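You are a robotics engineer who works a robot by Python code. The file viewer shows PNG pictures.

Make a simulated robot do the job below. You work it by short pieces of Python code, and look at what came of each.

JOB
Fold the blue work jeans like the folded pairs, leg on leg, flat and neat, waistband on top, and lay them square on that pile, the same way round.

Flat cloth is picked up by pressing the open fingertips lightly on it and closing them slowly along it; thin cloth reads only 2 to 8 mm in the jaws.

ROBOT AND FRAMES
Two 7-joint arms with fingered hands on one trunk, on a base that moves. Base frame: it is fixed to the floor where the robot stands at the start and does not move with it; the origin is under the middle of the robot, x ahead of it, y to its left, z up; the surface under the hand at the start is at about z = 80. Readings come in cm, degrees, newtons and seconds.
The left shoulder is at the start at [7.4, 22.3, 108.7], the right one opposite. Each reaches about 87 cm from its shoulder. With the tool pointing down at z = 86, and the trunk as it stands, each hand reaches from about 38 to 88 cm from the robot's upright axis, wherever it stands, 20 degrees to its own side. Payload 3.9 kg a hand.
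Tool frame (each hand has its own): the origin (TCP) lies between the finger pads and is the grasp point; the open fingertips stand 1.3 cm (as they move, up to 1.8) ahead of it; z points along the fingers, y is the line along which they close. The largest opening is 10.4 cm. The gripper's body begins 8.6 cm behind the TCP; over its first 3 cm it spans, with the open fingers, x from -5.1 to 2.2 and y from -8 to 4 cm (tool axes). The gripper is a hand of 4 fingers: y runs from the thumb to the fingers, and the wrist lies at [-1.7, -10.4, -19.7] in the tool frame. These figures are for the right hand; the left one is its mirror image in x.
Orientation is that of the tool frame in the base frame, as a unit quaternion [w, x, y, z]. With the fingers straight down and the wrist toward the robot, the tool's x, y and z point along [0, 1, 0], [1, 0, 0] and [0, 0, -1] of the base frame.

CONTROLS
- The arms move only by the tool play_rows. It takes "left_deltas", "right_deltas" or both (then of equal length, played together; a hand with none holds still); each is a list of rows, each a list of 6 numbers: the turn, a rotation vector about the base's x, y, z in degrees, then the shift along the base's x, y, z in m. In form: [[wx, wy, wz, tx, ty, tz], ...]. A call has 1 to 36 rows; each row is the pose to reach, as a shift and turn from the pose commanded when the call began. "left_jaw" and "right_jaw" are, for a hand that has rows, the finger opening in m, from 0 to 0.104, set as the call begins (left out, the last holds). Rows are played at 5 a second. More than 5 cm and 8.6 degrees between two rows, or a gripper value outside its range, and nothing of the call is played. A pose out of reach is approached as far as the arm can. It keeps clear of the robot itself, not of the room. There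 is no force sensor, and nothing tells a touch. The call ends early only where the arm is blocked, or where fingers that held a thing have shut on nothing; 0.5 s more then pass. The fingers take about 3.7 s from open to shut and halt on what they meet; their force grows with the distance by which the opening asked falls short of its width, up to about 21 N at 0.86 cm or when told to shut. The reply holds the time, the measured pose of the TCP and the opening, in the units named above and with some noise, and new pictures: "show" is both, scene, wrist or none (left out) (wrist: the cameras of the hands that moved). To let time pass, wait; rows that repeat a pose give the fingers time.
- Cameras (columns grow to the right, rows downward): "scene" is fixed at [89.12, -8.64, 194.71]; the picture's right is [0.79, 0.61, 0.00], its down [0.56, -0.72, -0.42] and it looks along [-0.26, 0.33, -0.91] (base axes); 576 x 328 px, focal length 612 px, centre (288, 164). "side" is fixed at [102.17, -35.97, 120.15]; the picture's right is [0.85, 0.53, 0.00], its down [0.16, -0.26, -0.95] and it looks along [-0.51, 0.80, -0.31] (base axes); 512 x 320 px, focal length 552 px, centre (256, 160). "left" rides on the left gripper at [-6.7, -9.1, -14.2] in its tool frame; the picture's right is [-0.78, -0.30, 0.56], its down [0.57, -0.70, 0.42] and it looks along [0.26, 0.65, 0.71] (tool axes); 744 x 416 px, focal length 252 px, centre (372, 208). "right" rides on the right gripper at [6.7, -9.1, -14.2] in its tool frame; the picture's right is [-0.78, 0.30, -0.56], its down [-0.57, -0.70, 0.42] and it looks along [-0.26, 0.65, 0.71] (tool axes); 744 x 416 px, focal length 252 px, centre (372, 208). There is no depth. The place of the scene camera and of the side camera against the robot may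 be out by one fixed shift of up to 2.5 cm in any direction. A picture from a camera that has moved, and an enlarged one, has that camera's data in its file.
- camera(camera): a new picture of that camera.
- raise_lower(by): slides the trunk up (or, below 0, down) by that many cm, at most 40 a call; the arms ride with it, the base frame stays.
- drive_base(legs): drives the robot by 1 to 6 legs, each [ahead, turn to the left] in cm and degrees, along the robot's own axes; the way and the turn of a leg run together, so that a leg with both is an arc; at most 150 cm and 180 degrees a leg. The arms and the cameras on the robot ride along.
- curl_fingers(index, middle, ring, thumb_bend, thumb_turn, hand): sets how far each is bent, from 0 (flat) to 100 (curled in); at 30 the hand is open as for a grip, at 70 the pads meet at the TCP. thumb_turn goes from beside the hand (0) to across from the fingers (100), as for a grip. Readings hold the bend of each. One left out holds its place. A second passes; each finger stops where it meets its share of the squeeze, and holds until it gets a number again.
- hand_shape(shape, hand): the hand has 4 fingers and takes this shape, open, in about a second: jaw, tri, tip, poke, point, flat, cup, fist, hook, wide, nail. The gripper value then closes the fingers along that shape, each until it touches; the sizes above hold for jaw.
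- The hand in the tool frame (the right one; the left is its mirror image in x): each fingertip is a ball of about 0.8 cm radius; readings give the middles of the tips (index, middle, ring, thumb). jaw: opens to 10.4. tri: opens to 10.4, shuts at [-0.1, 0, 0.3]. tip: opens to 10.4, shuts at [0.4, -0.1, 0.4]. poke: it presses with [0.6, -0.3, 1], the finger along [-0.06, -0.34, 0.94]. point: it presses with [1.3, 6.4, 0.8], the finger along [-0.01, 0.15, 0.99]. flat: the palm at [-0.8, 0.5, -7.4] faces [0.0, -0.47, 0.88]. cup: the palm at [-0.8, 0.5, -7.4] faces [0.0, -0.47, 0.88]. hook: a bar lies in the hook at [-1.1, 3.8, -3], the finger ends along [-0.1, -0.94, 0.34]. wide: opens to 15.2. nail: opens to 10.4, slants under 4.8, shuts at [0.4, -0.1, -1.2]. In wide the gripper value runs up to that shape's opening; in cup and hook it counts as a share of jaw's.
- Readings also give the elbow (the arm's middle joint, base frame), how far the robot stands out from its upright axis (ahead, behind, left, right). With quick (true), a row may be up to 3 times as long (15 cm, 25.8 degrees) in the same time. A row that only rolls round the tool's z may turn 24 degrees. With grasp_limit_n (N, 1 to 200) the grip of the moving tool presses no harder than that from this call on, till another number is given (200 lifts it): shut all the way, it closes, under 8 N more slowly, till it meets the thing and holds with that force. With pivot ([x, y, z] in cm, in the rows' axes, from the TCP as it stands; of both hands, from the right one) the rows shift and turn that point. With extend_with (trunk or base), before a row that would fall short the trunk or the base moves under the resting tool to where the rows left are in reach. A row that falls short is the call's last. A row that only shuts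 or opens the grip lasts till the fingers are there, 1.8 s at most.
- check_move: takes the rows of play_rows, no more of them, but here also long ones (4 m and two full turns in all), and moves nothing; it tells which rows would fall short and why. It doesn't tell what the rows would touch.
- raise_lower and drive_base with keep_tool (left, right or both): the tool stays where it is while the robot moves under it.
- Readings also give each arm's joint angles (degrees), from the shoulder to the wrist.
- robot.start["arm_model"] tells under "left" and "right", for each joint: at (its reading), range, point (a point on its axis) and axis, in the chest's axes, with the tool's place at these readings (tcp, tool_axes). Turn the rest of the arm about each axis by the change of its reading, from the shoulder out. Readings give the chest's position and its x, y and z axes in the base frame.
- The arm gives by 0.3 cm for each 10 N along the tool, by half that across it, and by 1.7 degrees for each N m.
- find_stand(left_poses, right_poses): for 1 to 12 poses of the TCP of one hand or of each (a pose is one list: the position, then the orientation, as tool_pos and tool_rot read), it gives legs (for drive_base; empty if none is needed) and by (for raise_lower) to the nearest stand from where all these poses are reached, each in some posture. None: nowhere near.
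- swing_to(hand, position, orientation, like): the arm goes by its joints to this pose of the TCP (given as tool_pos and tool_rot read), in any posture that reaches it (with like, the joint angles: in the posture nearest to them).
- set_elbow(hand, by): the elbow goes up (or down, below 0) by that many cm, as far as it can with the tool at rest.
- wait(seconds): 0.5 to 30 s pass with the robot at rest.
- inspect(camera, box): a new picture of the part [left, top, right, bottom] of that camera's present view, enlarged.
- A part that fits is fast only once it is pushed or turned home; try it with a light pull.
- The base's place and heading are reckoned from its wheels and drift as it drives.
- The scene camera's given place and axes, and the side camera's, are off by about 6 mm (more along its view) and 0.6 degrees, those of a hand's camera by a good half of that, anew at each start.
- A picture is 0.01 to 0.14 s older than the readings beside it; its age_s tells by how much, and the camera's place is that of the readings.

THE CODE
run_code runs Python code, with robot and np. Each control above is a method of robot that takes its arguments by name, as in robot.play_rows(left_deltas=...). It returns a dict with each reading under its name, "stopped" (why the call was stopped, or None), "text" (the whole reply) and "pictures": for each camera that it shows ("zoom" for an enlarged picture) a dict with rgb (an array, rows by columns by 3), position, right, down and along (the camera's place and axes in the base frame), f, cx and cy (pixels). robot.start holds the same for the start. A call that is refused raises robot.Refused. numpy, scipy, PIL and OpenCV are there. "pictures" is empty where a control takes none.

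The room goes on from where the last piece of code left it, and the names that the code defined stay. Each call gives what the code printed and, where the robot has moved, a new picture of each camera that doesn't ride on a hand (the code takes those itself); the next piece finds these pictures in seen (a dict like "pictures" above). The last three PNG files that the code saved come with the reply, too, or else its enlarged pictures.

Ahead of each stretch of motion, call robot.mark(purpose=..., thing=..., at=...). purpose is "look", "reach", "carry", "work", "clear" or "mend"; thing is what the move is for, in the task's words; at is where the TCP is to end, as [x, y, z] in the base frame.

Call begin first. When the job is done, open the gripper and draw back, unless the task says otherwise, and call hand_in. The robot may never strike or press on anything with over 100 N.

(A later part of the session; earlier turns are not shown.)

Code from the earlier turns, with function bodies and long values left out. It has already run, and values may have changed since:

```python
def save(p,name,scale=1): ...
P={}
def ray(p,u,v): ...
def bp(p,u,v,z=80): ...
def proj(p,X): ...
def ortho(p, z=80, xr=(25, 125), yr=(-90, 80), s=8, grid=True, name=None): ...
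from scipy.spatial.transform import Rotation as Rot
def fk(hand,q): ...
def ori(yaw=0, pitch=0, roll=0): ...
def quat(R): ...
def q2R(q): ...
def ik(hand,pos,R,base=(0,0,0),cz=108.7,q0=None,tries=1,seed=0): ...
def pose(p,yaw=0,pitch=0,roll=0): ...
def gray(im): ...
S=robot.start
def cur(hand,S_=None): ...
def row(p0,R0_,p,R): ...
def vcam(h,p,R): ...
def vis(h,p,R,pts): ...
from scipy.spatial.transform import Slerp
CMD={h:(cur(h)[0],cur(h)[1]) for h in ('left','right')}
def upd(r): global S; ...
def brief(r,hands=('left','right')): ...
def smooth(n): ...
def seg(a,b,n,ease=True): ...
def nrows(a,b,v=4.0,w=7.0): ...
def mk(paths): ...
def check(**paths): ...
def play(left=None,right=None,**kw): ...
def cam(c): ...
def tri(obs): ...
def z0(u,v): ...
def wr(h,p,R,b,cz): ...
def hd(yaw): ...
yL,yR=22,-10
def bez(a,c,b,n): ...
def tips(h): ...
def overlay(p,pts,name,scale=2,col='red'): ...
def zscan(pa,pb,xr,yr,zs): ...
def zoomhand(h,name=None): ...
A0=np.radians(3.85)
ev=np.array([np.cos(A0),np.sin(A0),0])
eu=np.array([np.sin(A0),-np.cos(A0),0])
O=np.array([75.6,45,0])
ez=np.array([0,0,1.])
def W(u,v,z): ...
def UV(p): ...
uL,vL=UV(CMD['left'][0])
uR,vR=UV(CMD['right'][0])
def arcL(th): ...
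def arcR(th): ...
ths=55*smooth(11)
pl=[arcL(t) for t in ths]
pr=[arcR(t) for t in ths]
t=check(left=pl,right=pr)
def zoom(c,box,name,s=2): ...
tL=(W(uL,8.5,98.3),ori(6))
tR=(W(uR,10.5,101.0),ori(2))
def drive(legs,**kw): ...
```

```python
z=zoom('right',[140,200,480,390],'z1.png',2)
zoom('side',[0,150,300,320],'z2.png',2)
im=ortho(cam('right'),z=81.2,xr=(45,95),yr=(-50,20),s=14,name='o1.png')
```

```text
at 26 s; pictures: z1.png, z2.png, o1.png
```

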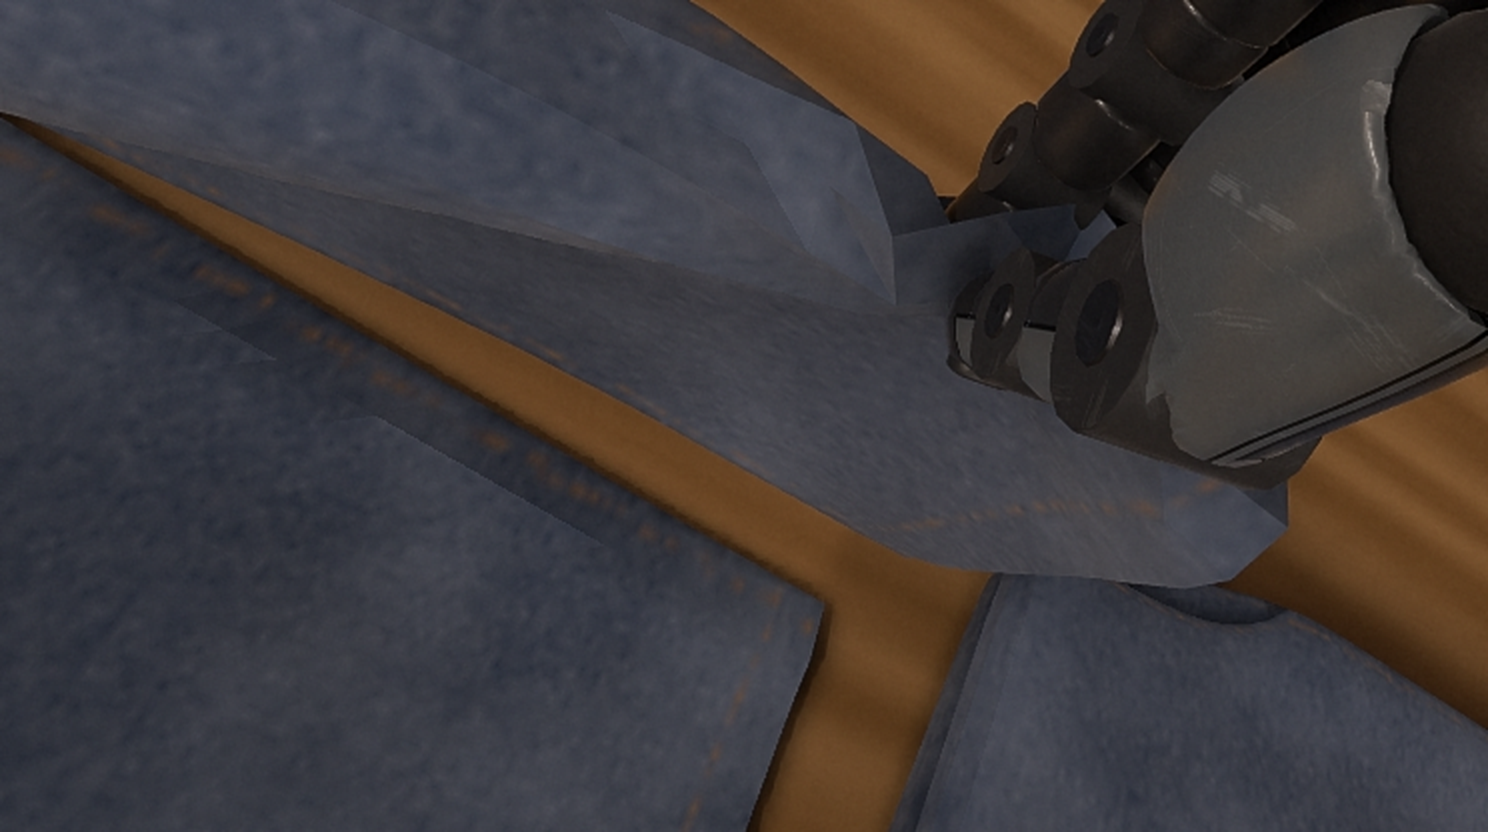

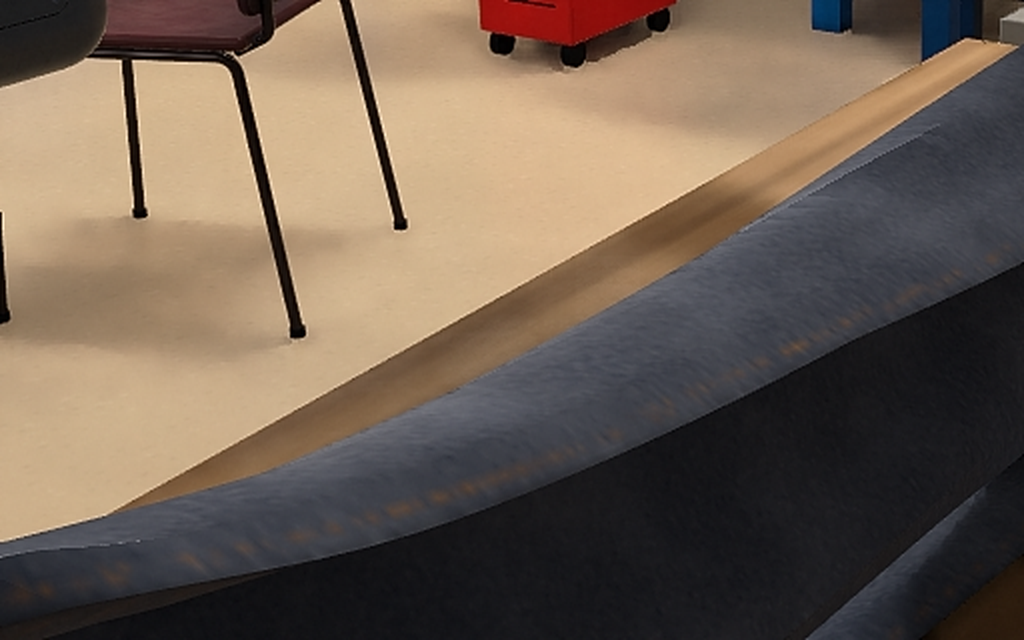

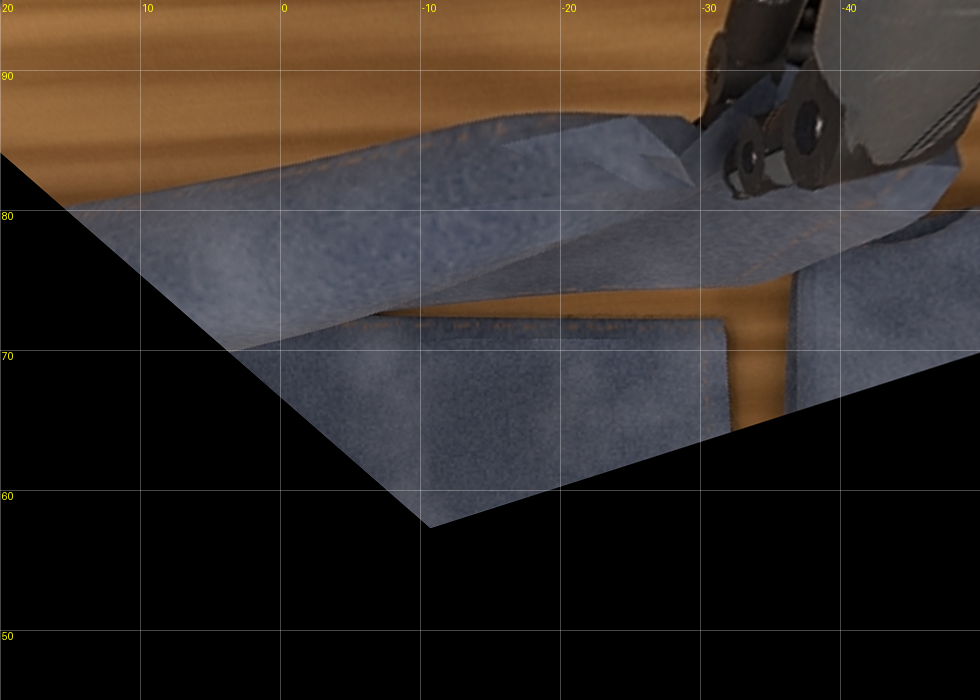

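```python
from scipy.interpolate import CubicSpline, PchipInterpolator
def spl(keys,n,ease=True,tk=None):
    # keys: list of (pos,R); smooth path through them
    P_=np.array([k[0] for k in keys],float)
    tk=np.linspace(0,1,len(keys)) if tk is None else np.array(tk,float)
    cs=PchipInterpolator(tk,P_); sl=Slerp(tk,Rot.from_matrix([k[1] for k in keys]))
    ts=np.clip(smooth(n) if ease else np.arange(1,n+1)/n,0,1)
    return [(cs(t),sl(t).as_matrix()) for t in ts]
kl=[CMD['left']]+[(W(-17.9,v,81+h),ori(y,p)) for v,h,y,p in [(-10,15.6,4,3),(-12,13.5,2,7),(-14.3,11,0,12),(-16.3,8.3,-3,17),(-17.7,5.6,-6,22),(-18.3,3.6,-8,25)]]
kr=[CMD['right']]+[(W(69.7,v,81+h),ori(y,p)) for v,h,y,p in [(-8.2,16.5,3,3),(-10,14,4,7),(-13.5,12,4,12),(-17,9,4,17),(-20,6,4,22),(-21.8,3.6,4,25)]]
check(left=kl[1:],right=kr[1:])
```

```text
every row is in reach
left fingertips at the last pose, as now bent (base frame): [[56.5, 60.8, 84.4], [56.7, 62.6, 84.5], [56.4, 64.5, 84.7], [55.0, 61.7, 83.9]]
right fingertips at the last pose, as now bent (base frame): [[58.7, -25.3, 84.4], [59.0, -27.1, 84.5], [58.7, -28.9, 84.6], [57.5, -26.2, 83.9]]
at 26 s; pictures: scene, side
```

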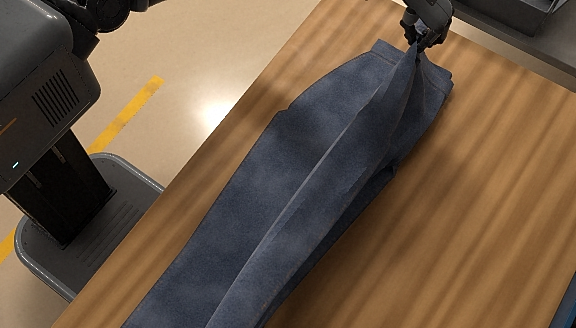

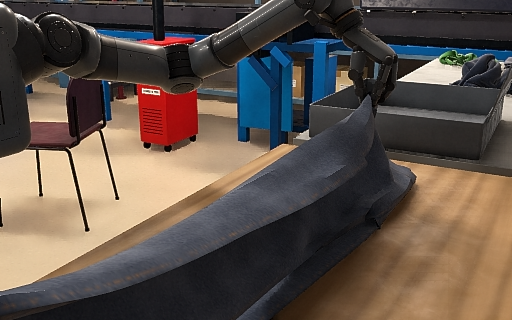

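```python
pl=spl(kl,16); pr=spl(kr,16)
r=play(left=pl,right=pr)
save(cam('left'),'l.png',1.5);save(cam('right'),'r.png',1.5); zoom('scene',[100,20,576,328],'z1.png')
```

```text
t 30.4 stopped None base [10.96, 4.8, 2.0] chest [10.71, 4.86, 108.52]
  left [56.03, 61.64, 84.65] w 0.0 bend [69.0, 71.0, 72.0, 67.0, 100.0] q [-16.4, 39.5, 39.1, 110.8, 75.9, -60.3, -30.3] elb [10.61, 46.89, 87.91]
  right [58.38, -26.07, 84.65] w 0.0 bend [70.0, 71.0, 72.0, 68.0, 100.0] q [-34.4, 62.5, 24.0, 131.4, -134.9, 36.4, -154.2] elb [9.4, -43.1, 98.4]
at 31 s; pictures: scene, side, l.png, r.png, z1.png
```

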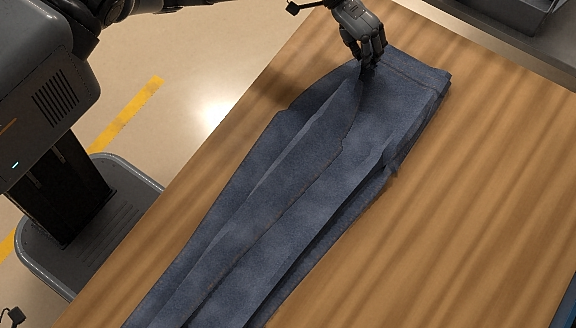

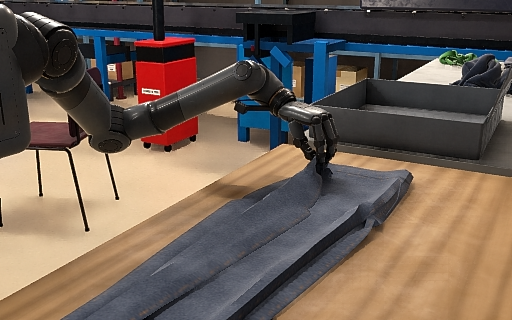

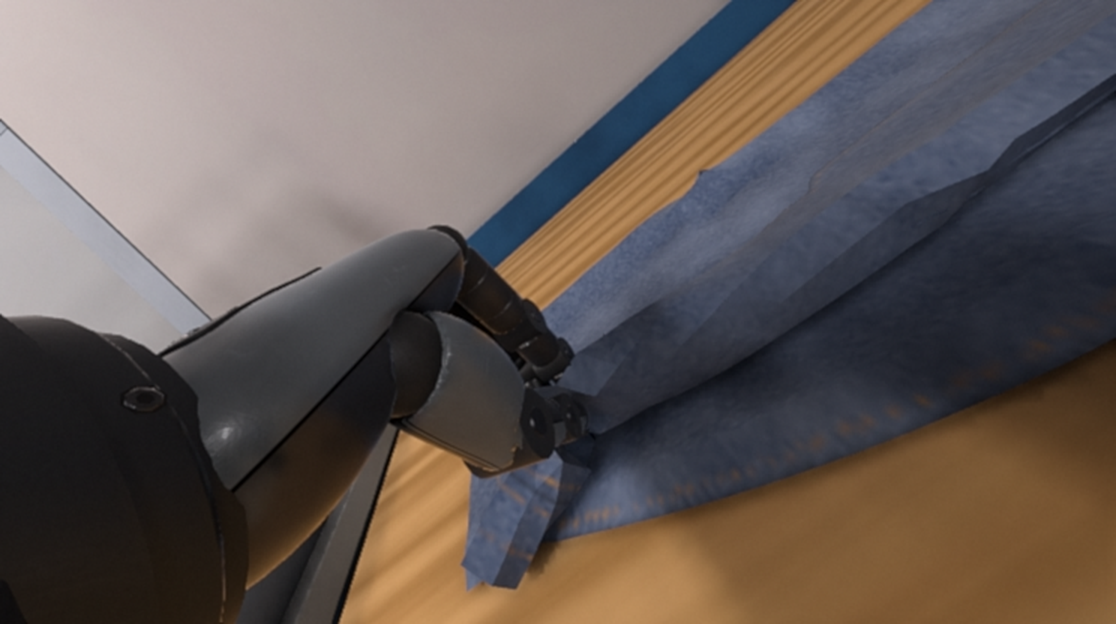

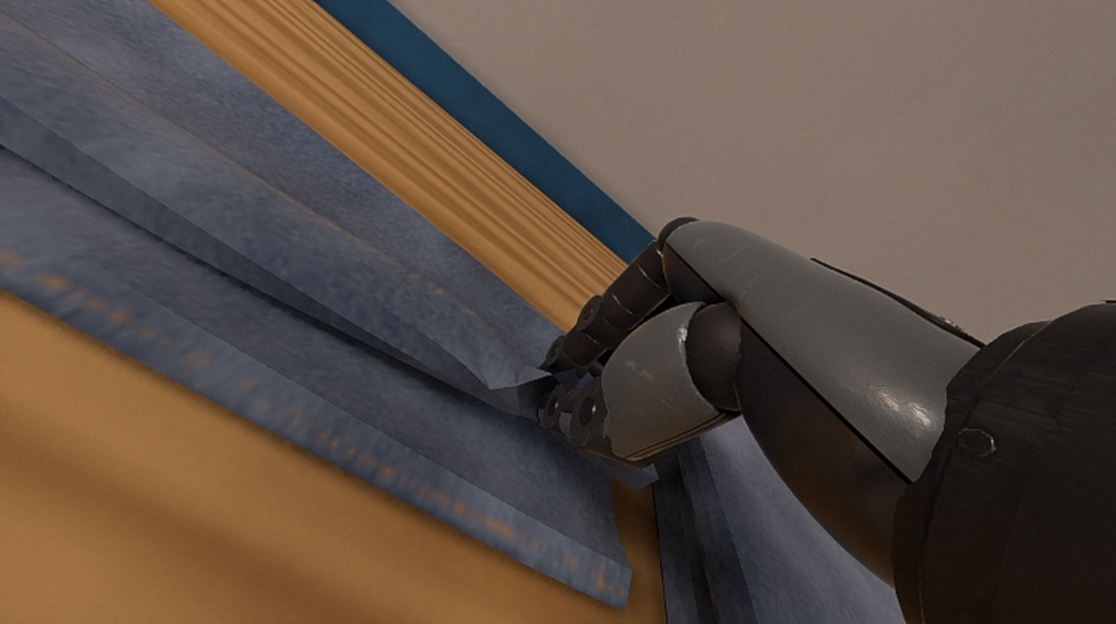

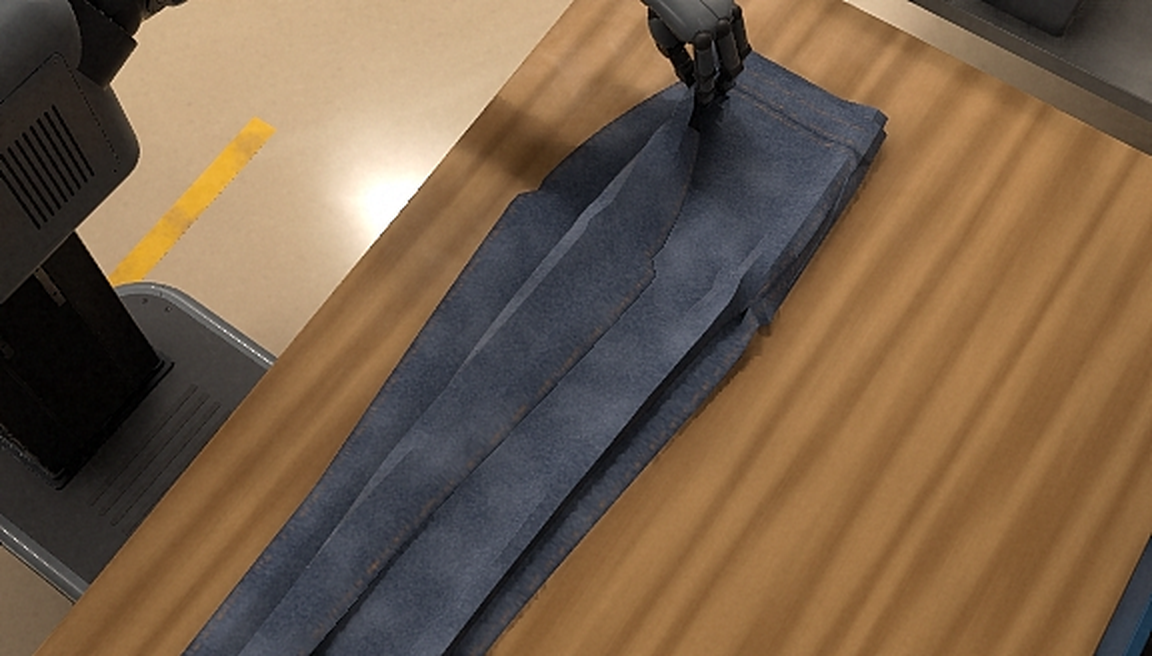

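```python
ortho(cam('scene'),z=82,xr=(42,85),yr=(-12,80),s=15,name='o1.png')
zoom('side',[100,140,440,320],'z1.png',2.5)
zoom('scene',[290,110,450,240],'z2.png',2)
```

```text
at 31 s; pictures: o1.png, z1.png, z2.png
```

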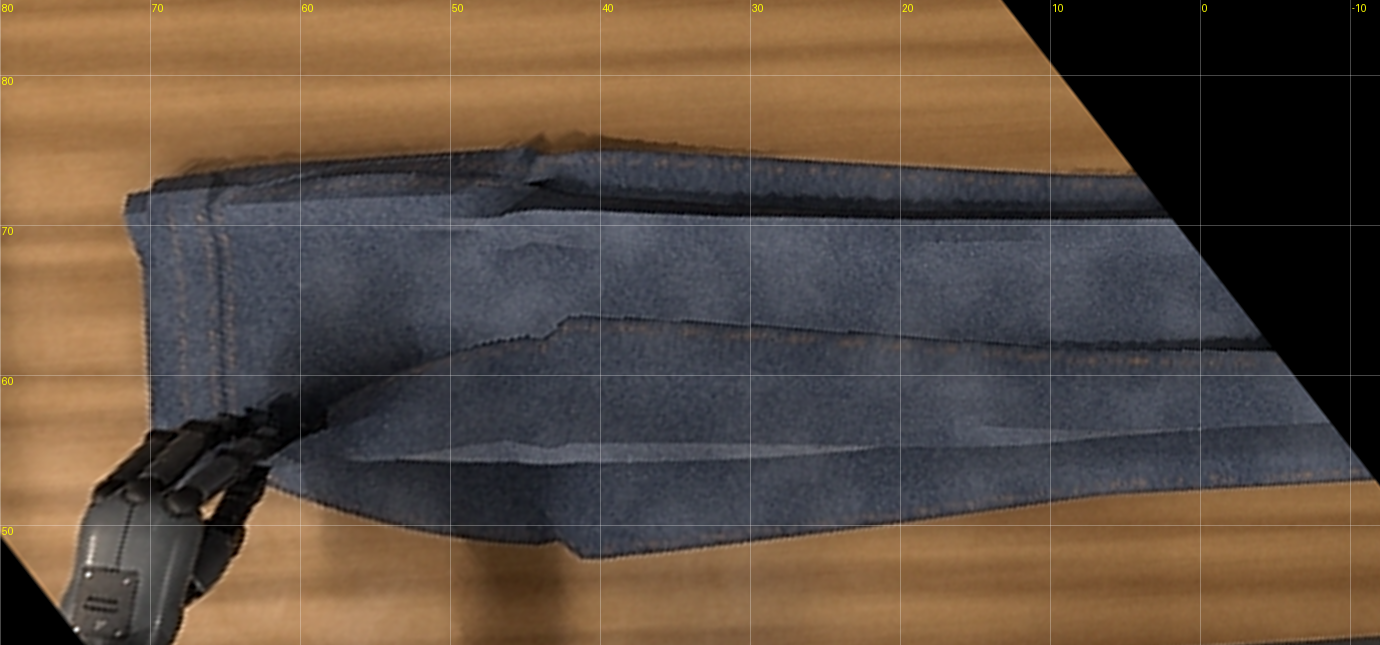

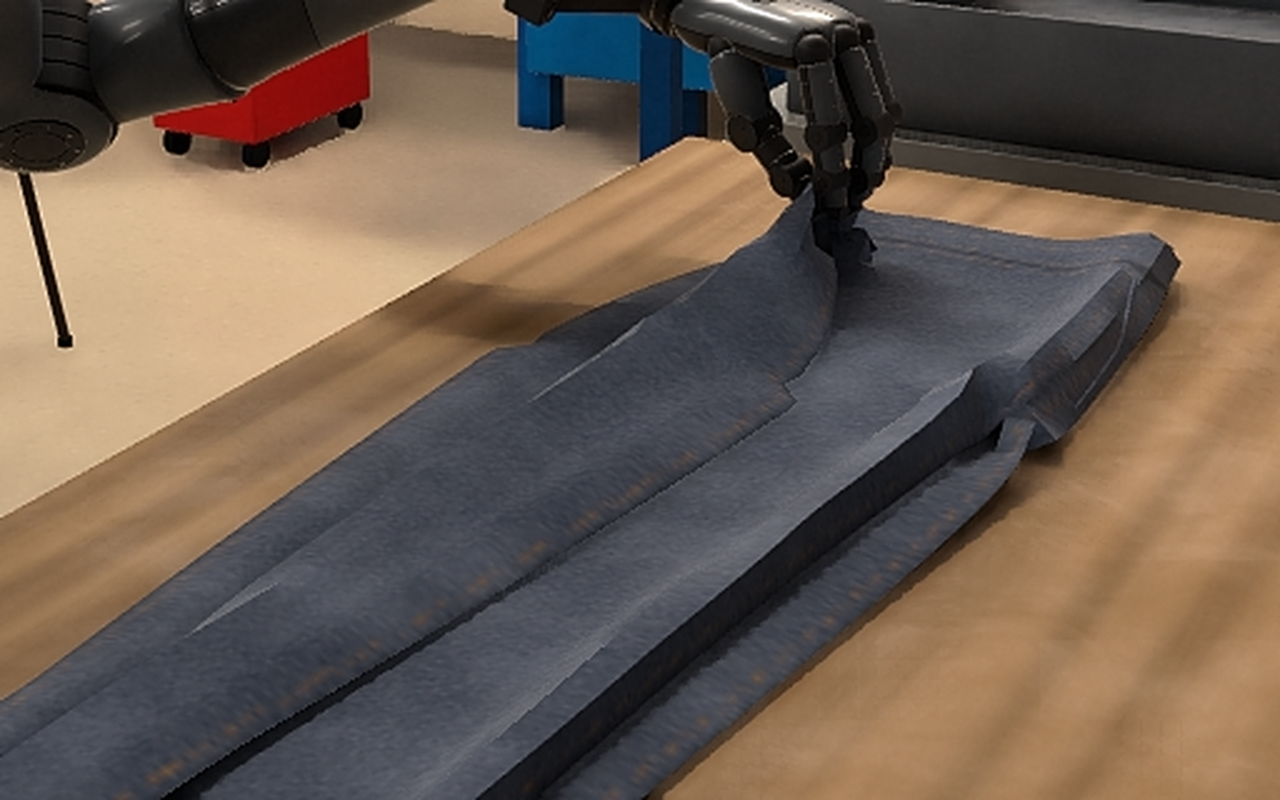

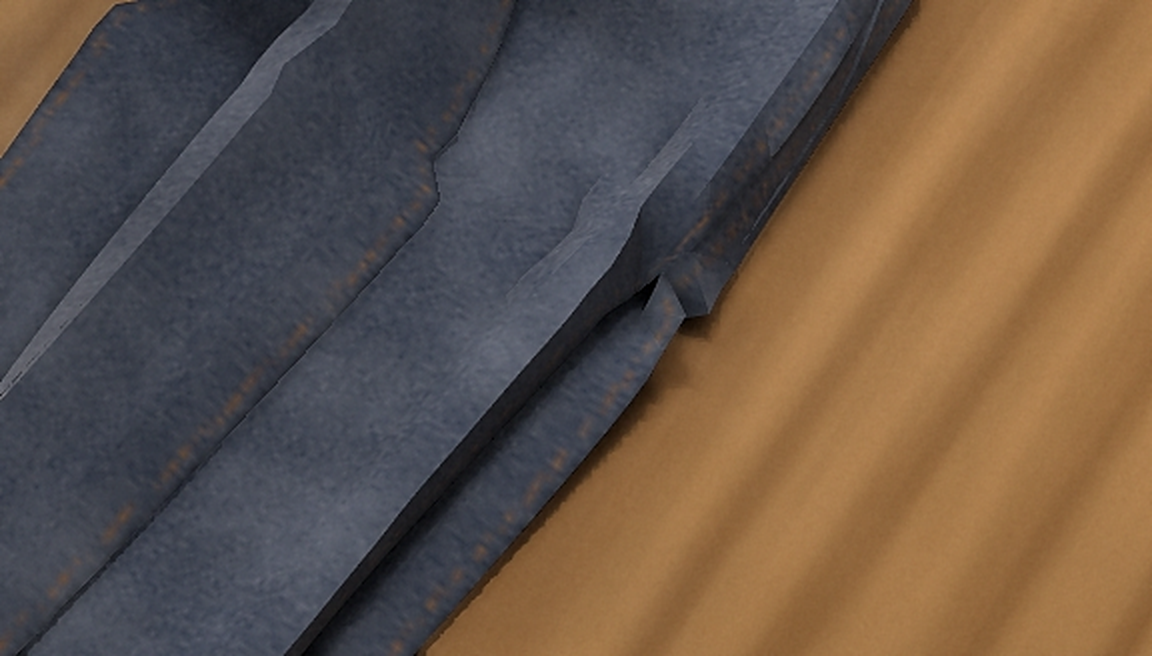

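```python
ortho(cam('left'),z=82,xr=(42,82),yr=(35,80),s=22,name='o1.png')
ortho(cam('right'),z=82,xr=(42,82),yr=(-45,0),s=22,name='o2.png')
zoom('left',[280,230,460,410],'z1.png',1.5)
print(P['left']['position'],P['right']['position'])
```

```text
[41.04 56.97 93.69] [ 43.82 -20.4   93.76]
at 31 s; pictures: o1.png, o2.png, z1.png
```

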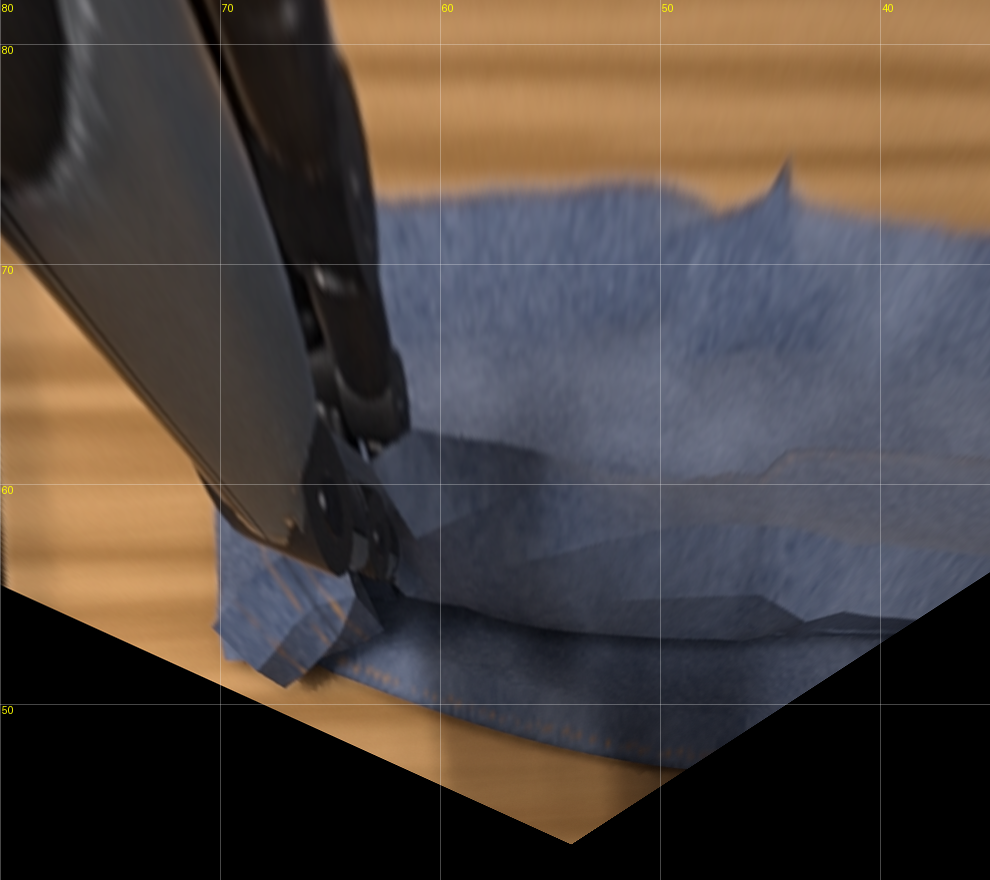

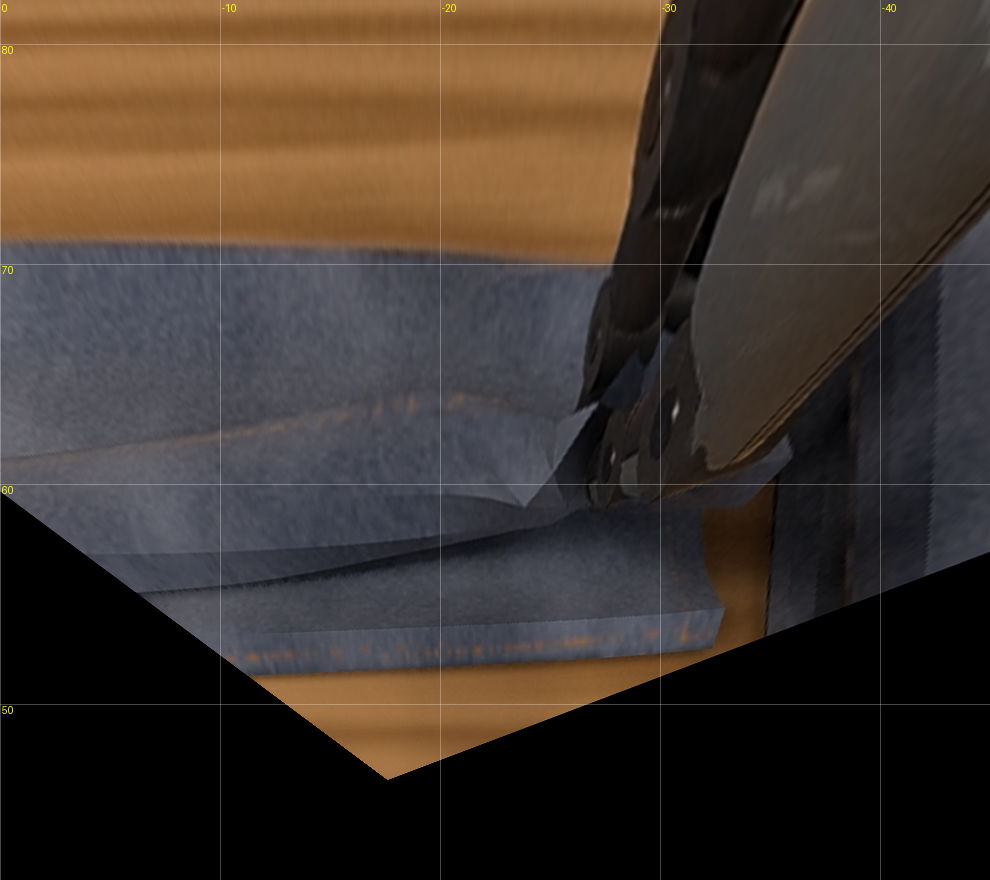

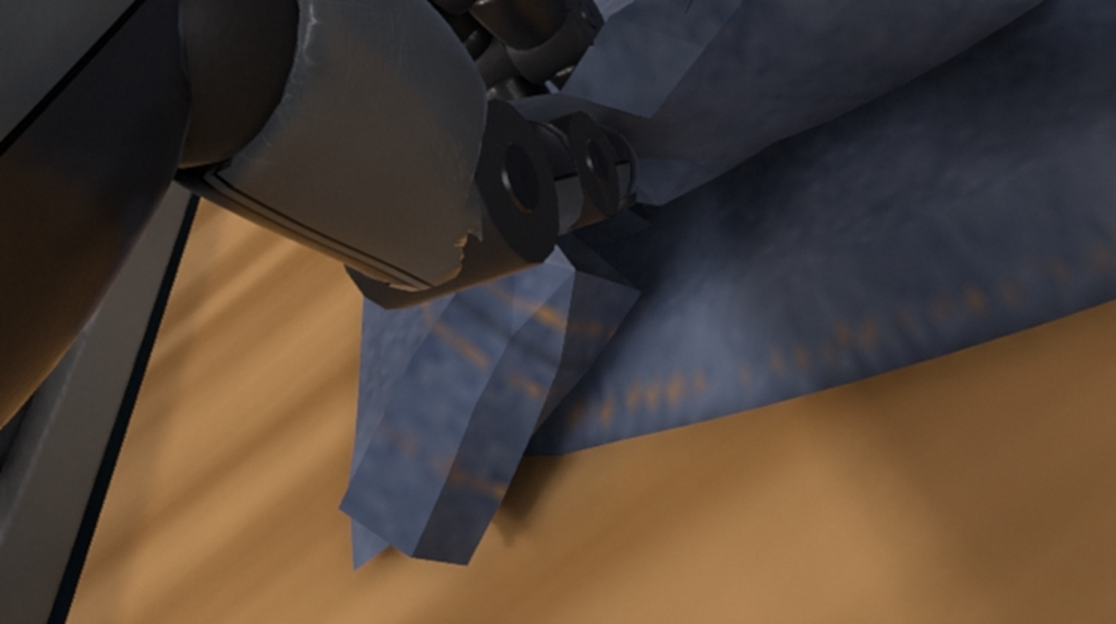

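```python
robot.mark(purpose='mend',thing='turned-back outer seam of the top leg at the hip',at=[61,41,89])
a=CMD['left']
keys=[a,(a[0]+[1.3,0,0.3],a[1]),(a[0]+[1.3,0,1.2],ori(-8,20)),(a[0]+[1.5,-2,5.5],ori(-5,12)),(np.array([60,50,91.5]),ori(0,4)),(np.array([61.5,40.5,89.]),ori(0,0))]
pl=spl(keys,20,ease=False,tk=[0,.15,.3,.5,.75,1])
t=check(left=pl)
r=play(left=pl,left_jaw=0.06)
save(cam('left'),'l.png',1.5);ortho(cam('scene'),z=82,xr=(42,85),yr=(-12,80),s=15,name='o1.png');zoom('side',[100,140,440,320],'z1.png',2.5)
```

```text
every row is in reach
left fingertips at the last pose, as now bent (base frame): [[61.9, 39.8, 88.6], [61.8, 41.6, 88.7], [61.4, 43.4, 89.1], [60.2, 40.5, 88.8]]
t 35.1 stopped None base [10.96, 4.8, 2.0] chest [10.72, 4.86, 108.52]
  left [61.38, 40.48, 89.09] w 5.88 bend [47.0, 47.0, 47.0, 48.0, 99.0] q [3.7, 59.5, 2.5, 129.4, 48.7, -82.0, 31.4] elb [20.6, 52.4, 94.19]
at 35 s; pictures: scene, side, l.png, o1.png, z1.png
```

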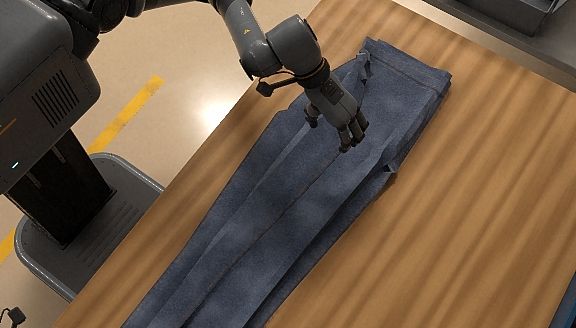

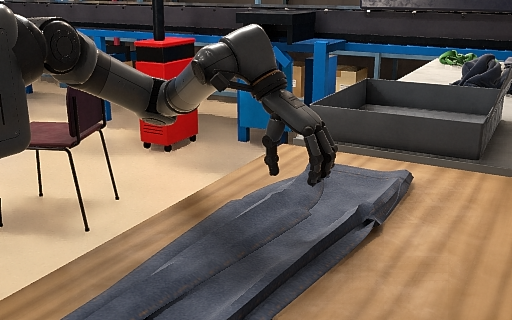

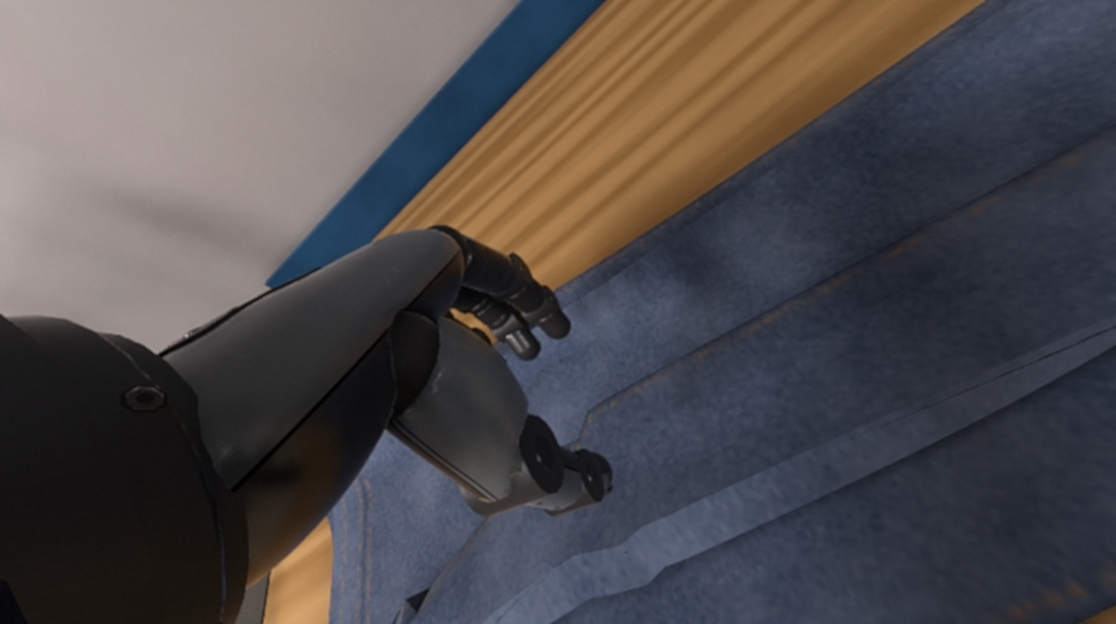

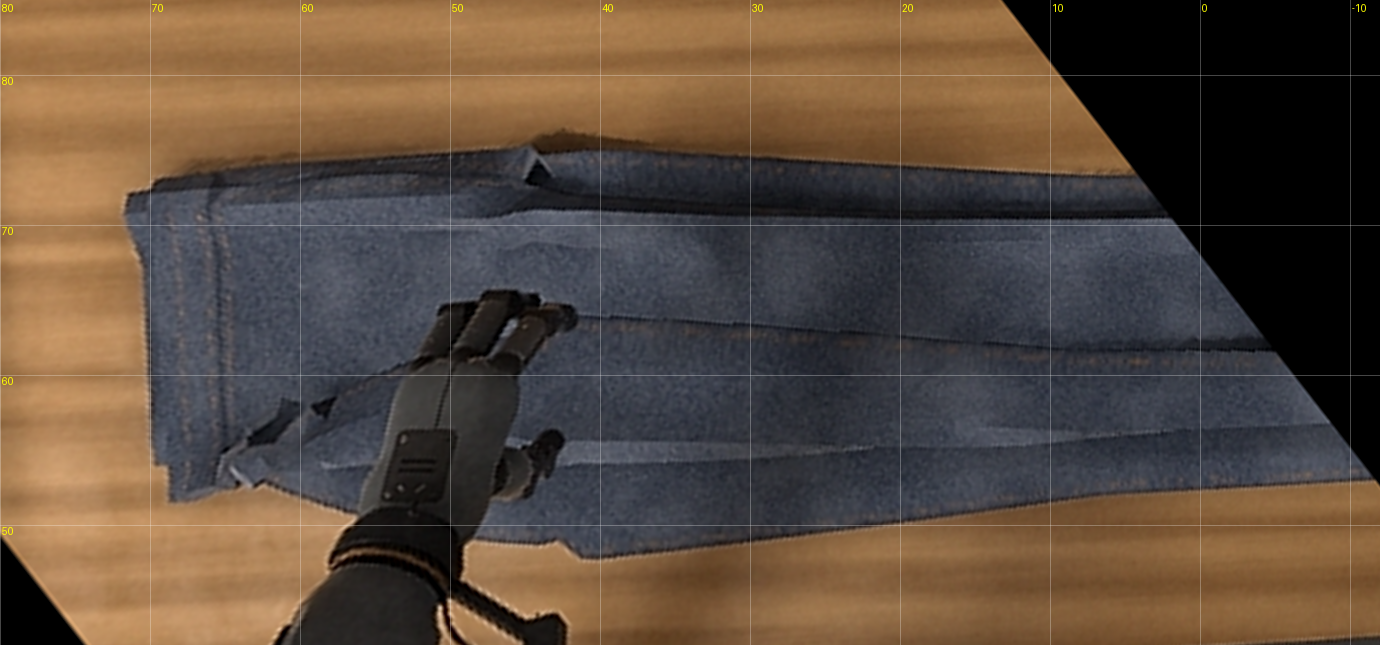

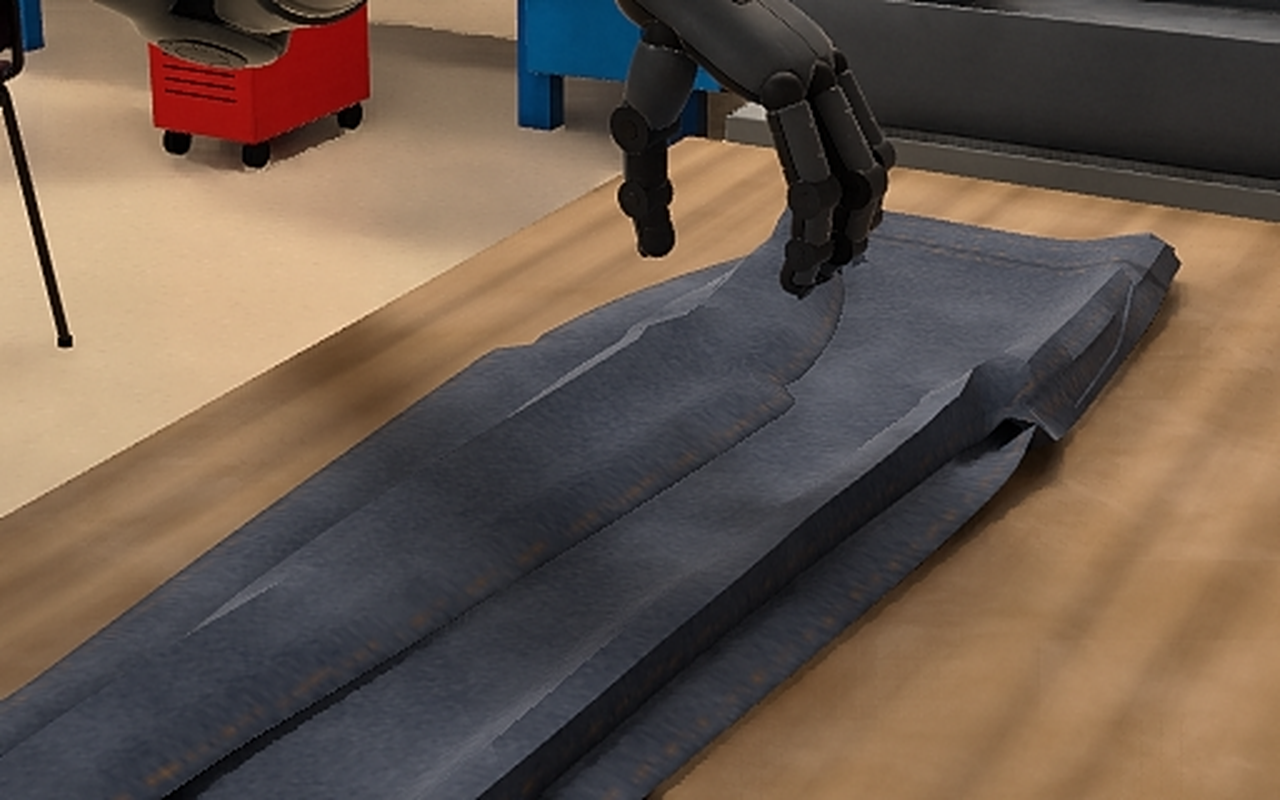

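```python
zs=robot.inspect(camera='side',box=[100,140,440,320])['pictures']['zoom']
def via(p,x,y,z): uv,_=proj(p,np.array([x,y,z])); return (p,uv[0],uv[1])
print('flap notch scene+side',tri([via(P['scene'],63.9,42.3,82),(zs,793/2.5,402/2.5)]))
print('flap notch scene+left',tri([via(P['scene'],63.9,42.3,82),(P['left'],588/1.5,412/1.5)]))
print('flap notch side+left',tri([(zs,793/2.5,402/2.5),(P['left'],588/1.5,412/1.5)]))
print('low notch scene+side',tri([via(P['scene'],47.8,41.3,82),(zs,497/2.5,349/2.5)]))
print('left only',[np.round(bp(P['left'],588/1.5,412/1.5,z),1) for z in (81,82,83,84)])
T=tips('left'); print(np.round(T,1))
overlay(zs,T,'z1.png',3)
z=robot.inspect(camera='scene',box=[270,70,430,190])['pictures']['zoom']; overlay(z,T,'z2.png',2)
```

```text
flap notch scene+side (array([63.94, 42.02, 82.53]), array([0.09, 0.09]))
flap notch scene+left (array([63.68, 42.84, 81.  ]), array([0.08, 0.08]))
flap notch side+left (array([63.35, 42.66, 82.04]), array([0.2, 0.2]))
low notch scene+side (array([47.84, 41.44, 81.82]), array([0.12, 0.12]))
left only [array([63.7, 42.9, 81. ]), array([63.2, 42.5, 82. ]), array([62.7, 42.1, 83. ]), array([62.2, 41.7, 84. ])]
[[65.2 39.5 88.7]
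 [65.2 41.6 88.7]
 [65.1 43.7 89.2]
 [57.4 40.6 88.8]]
at 35 s; pictures: z1.png, z2.png
```

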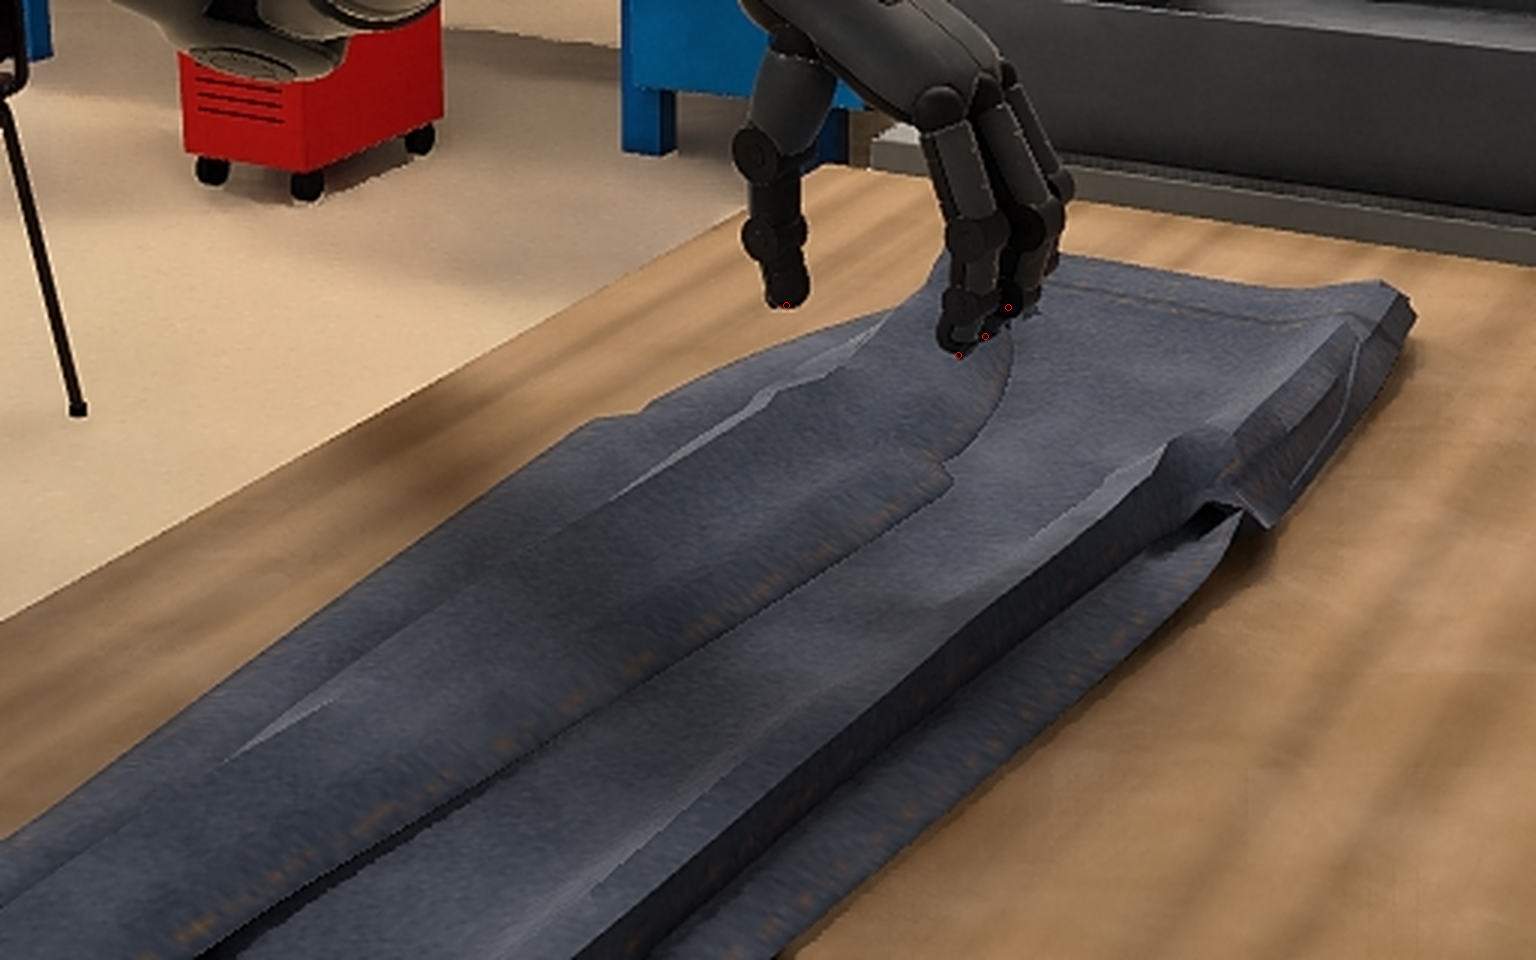

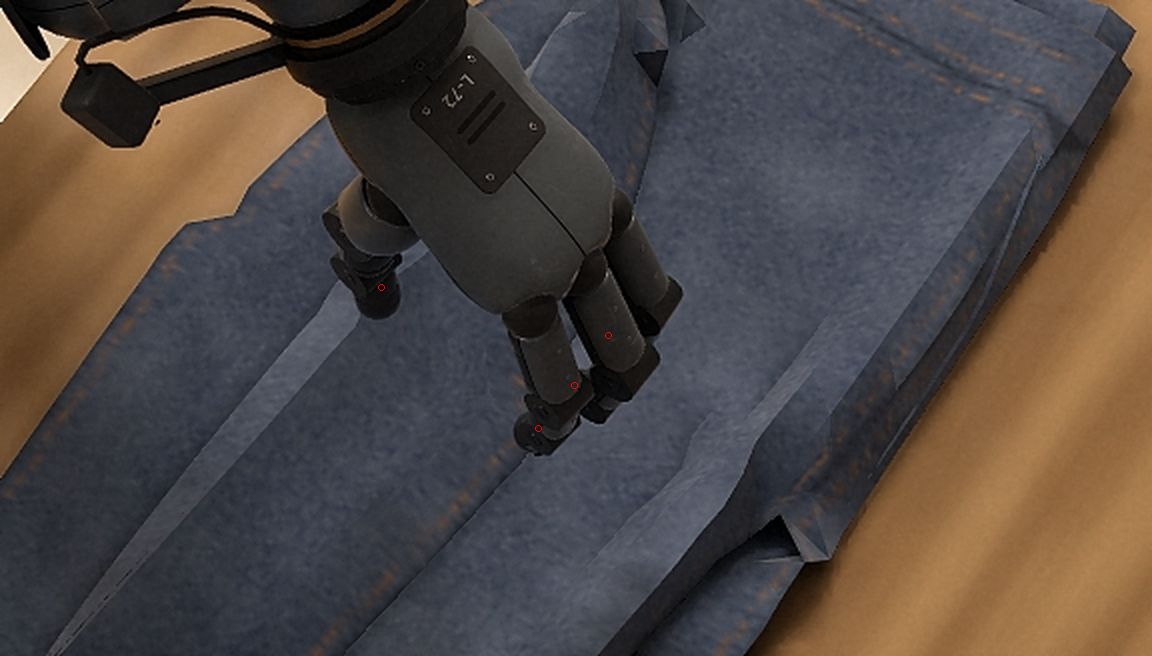

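```python
robot.mark(purpose='mend',thing='pinch the turned-back outer seam of the top leg',at=[58.8,38.7,82.4])
g=np.array([60.4,38.7,82.4])
r=play(left=spl([CMD['left'],(g+[0,0,2.5],ori(0)),(g,ori(0))],7),left_jaw=0.04)
print(np.round(tips('left'),1))
zoomhand('left','l0.png')
n=10
pl=[(g-1.6*min(1,(k+1)/6)*hd(0),ori(0)) for k in range(n)]
r=play(left=pl,left_jaw=0,grasp_limit_n=12); print(r['left_fingertips'])
zoomhand('left');zoom('side',[200,150,380,270],'z1.png',2)
```

```text
t 36.7 stopped None base [10.96, 4.8, 2.0] chest [10.72, 4.86, 108.52]
  left [60.31, 38.72, 82.48] w 4.03 bend [55.0, 55.0, 54.0, 54.0, 100.0] q [-2.5, 55.9, -4.4, 130.0, 38.5, -74.9, 33.0] elb [18.1, 51.28, 92.0]
[[63.2 37.8 82.1]
 [63.1 39.8 82. ]
 [63.1 41.9 82.4]
 [57.5 38.7 82.2]]
t 38.9 stopped None base [10.96, 4.8, 2.0] chest [10.69, 4.82, 108.57]
  left [58.77, 38.59, 82.77] w 0.0 bend [70.0, 70.0, 71.0, 69.0, 100.0] q [-6.0, 56.6, -2.2, 132.9, 39.1, -74.8, 33.6] elb [16.6, 51.48, 92.4]
[[-0.72, 0.46, 0.45], [1.08, 0.5, 0.47], [2.88, 0.15, 0.1], [0.08, -0.98, 0.29]]
at 40 s; pictures: scene, side, l0.png, l.png, z1.png
```

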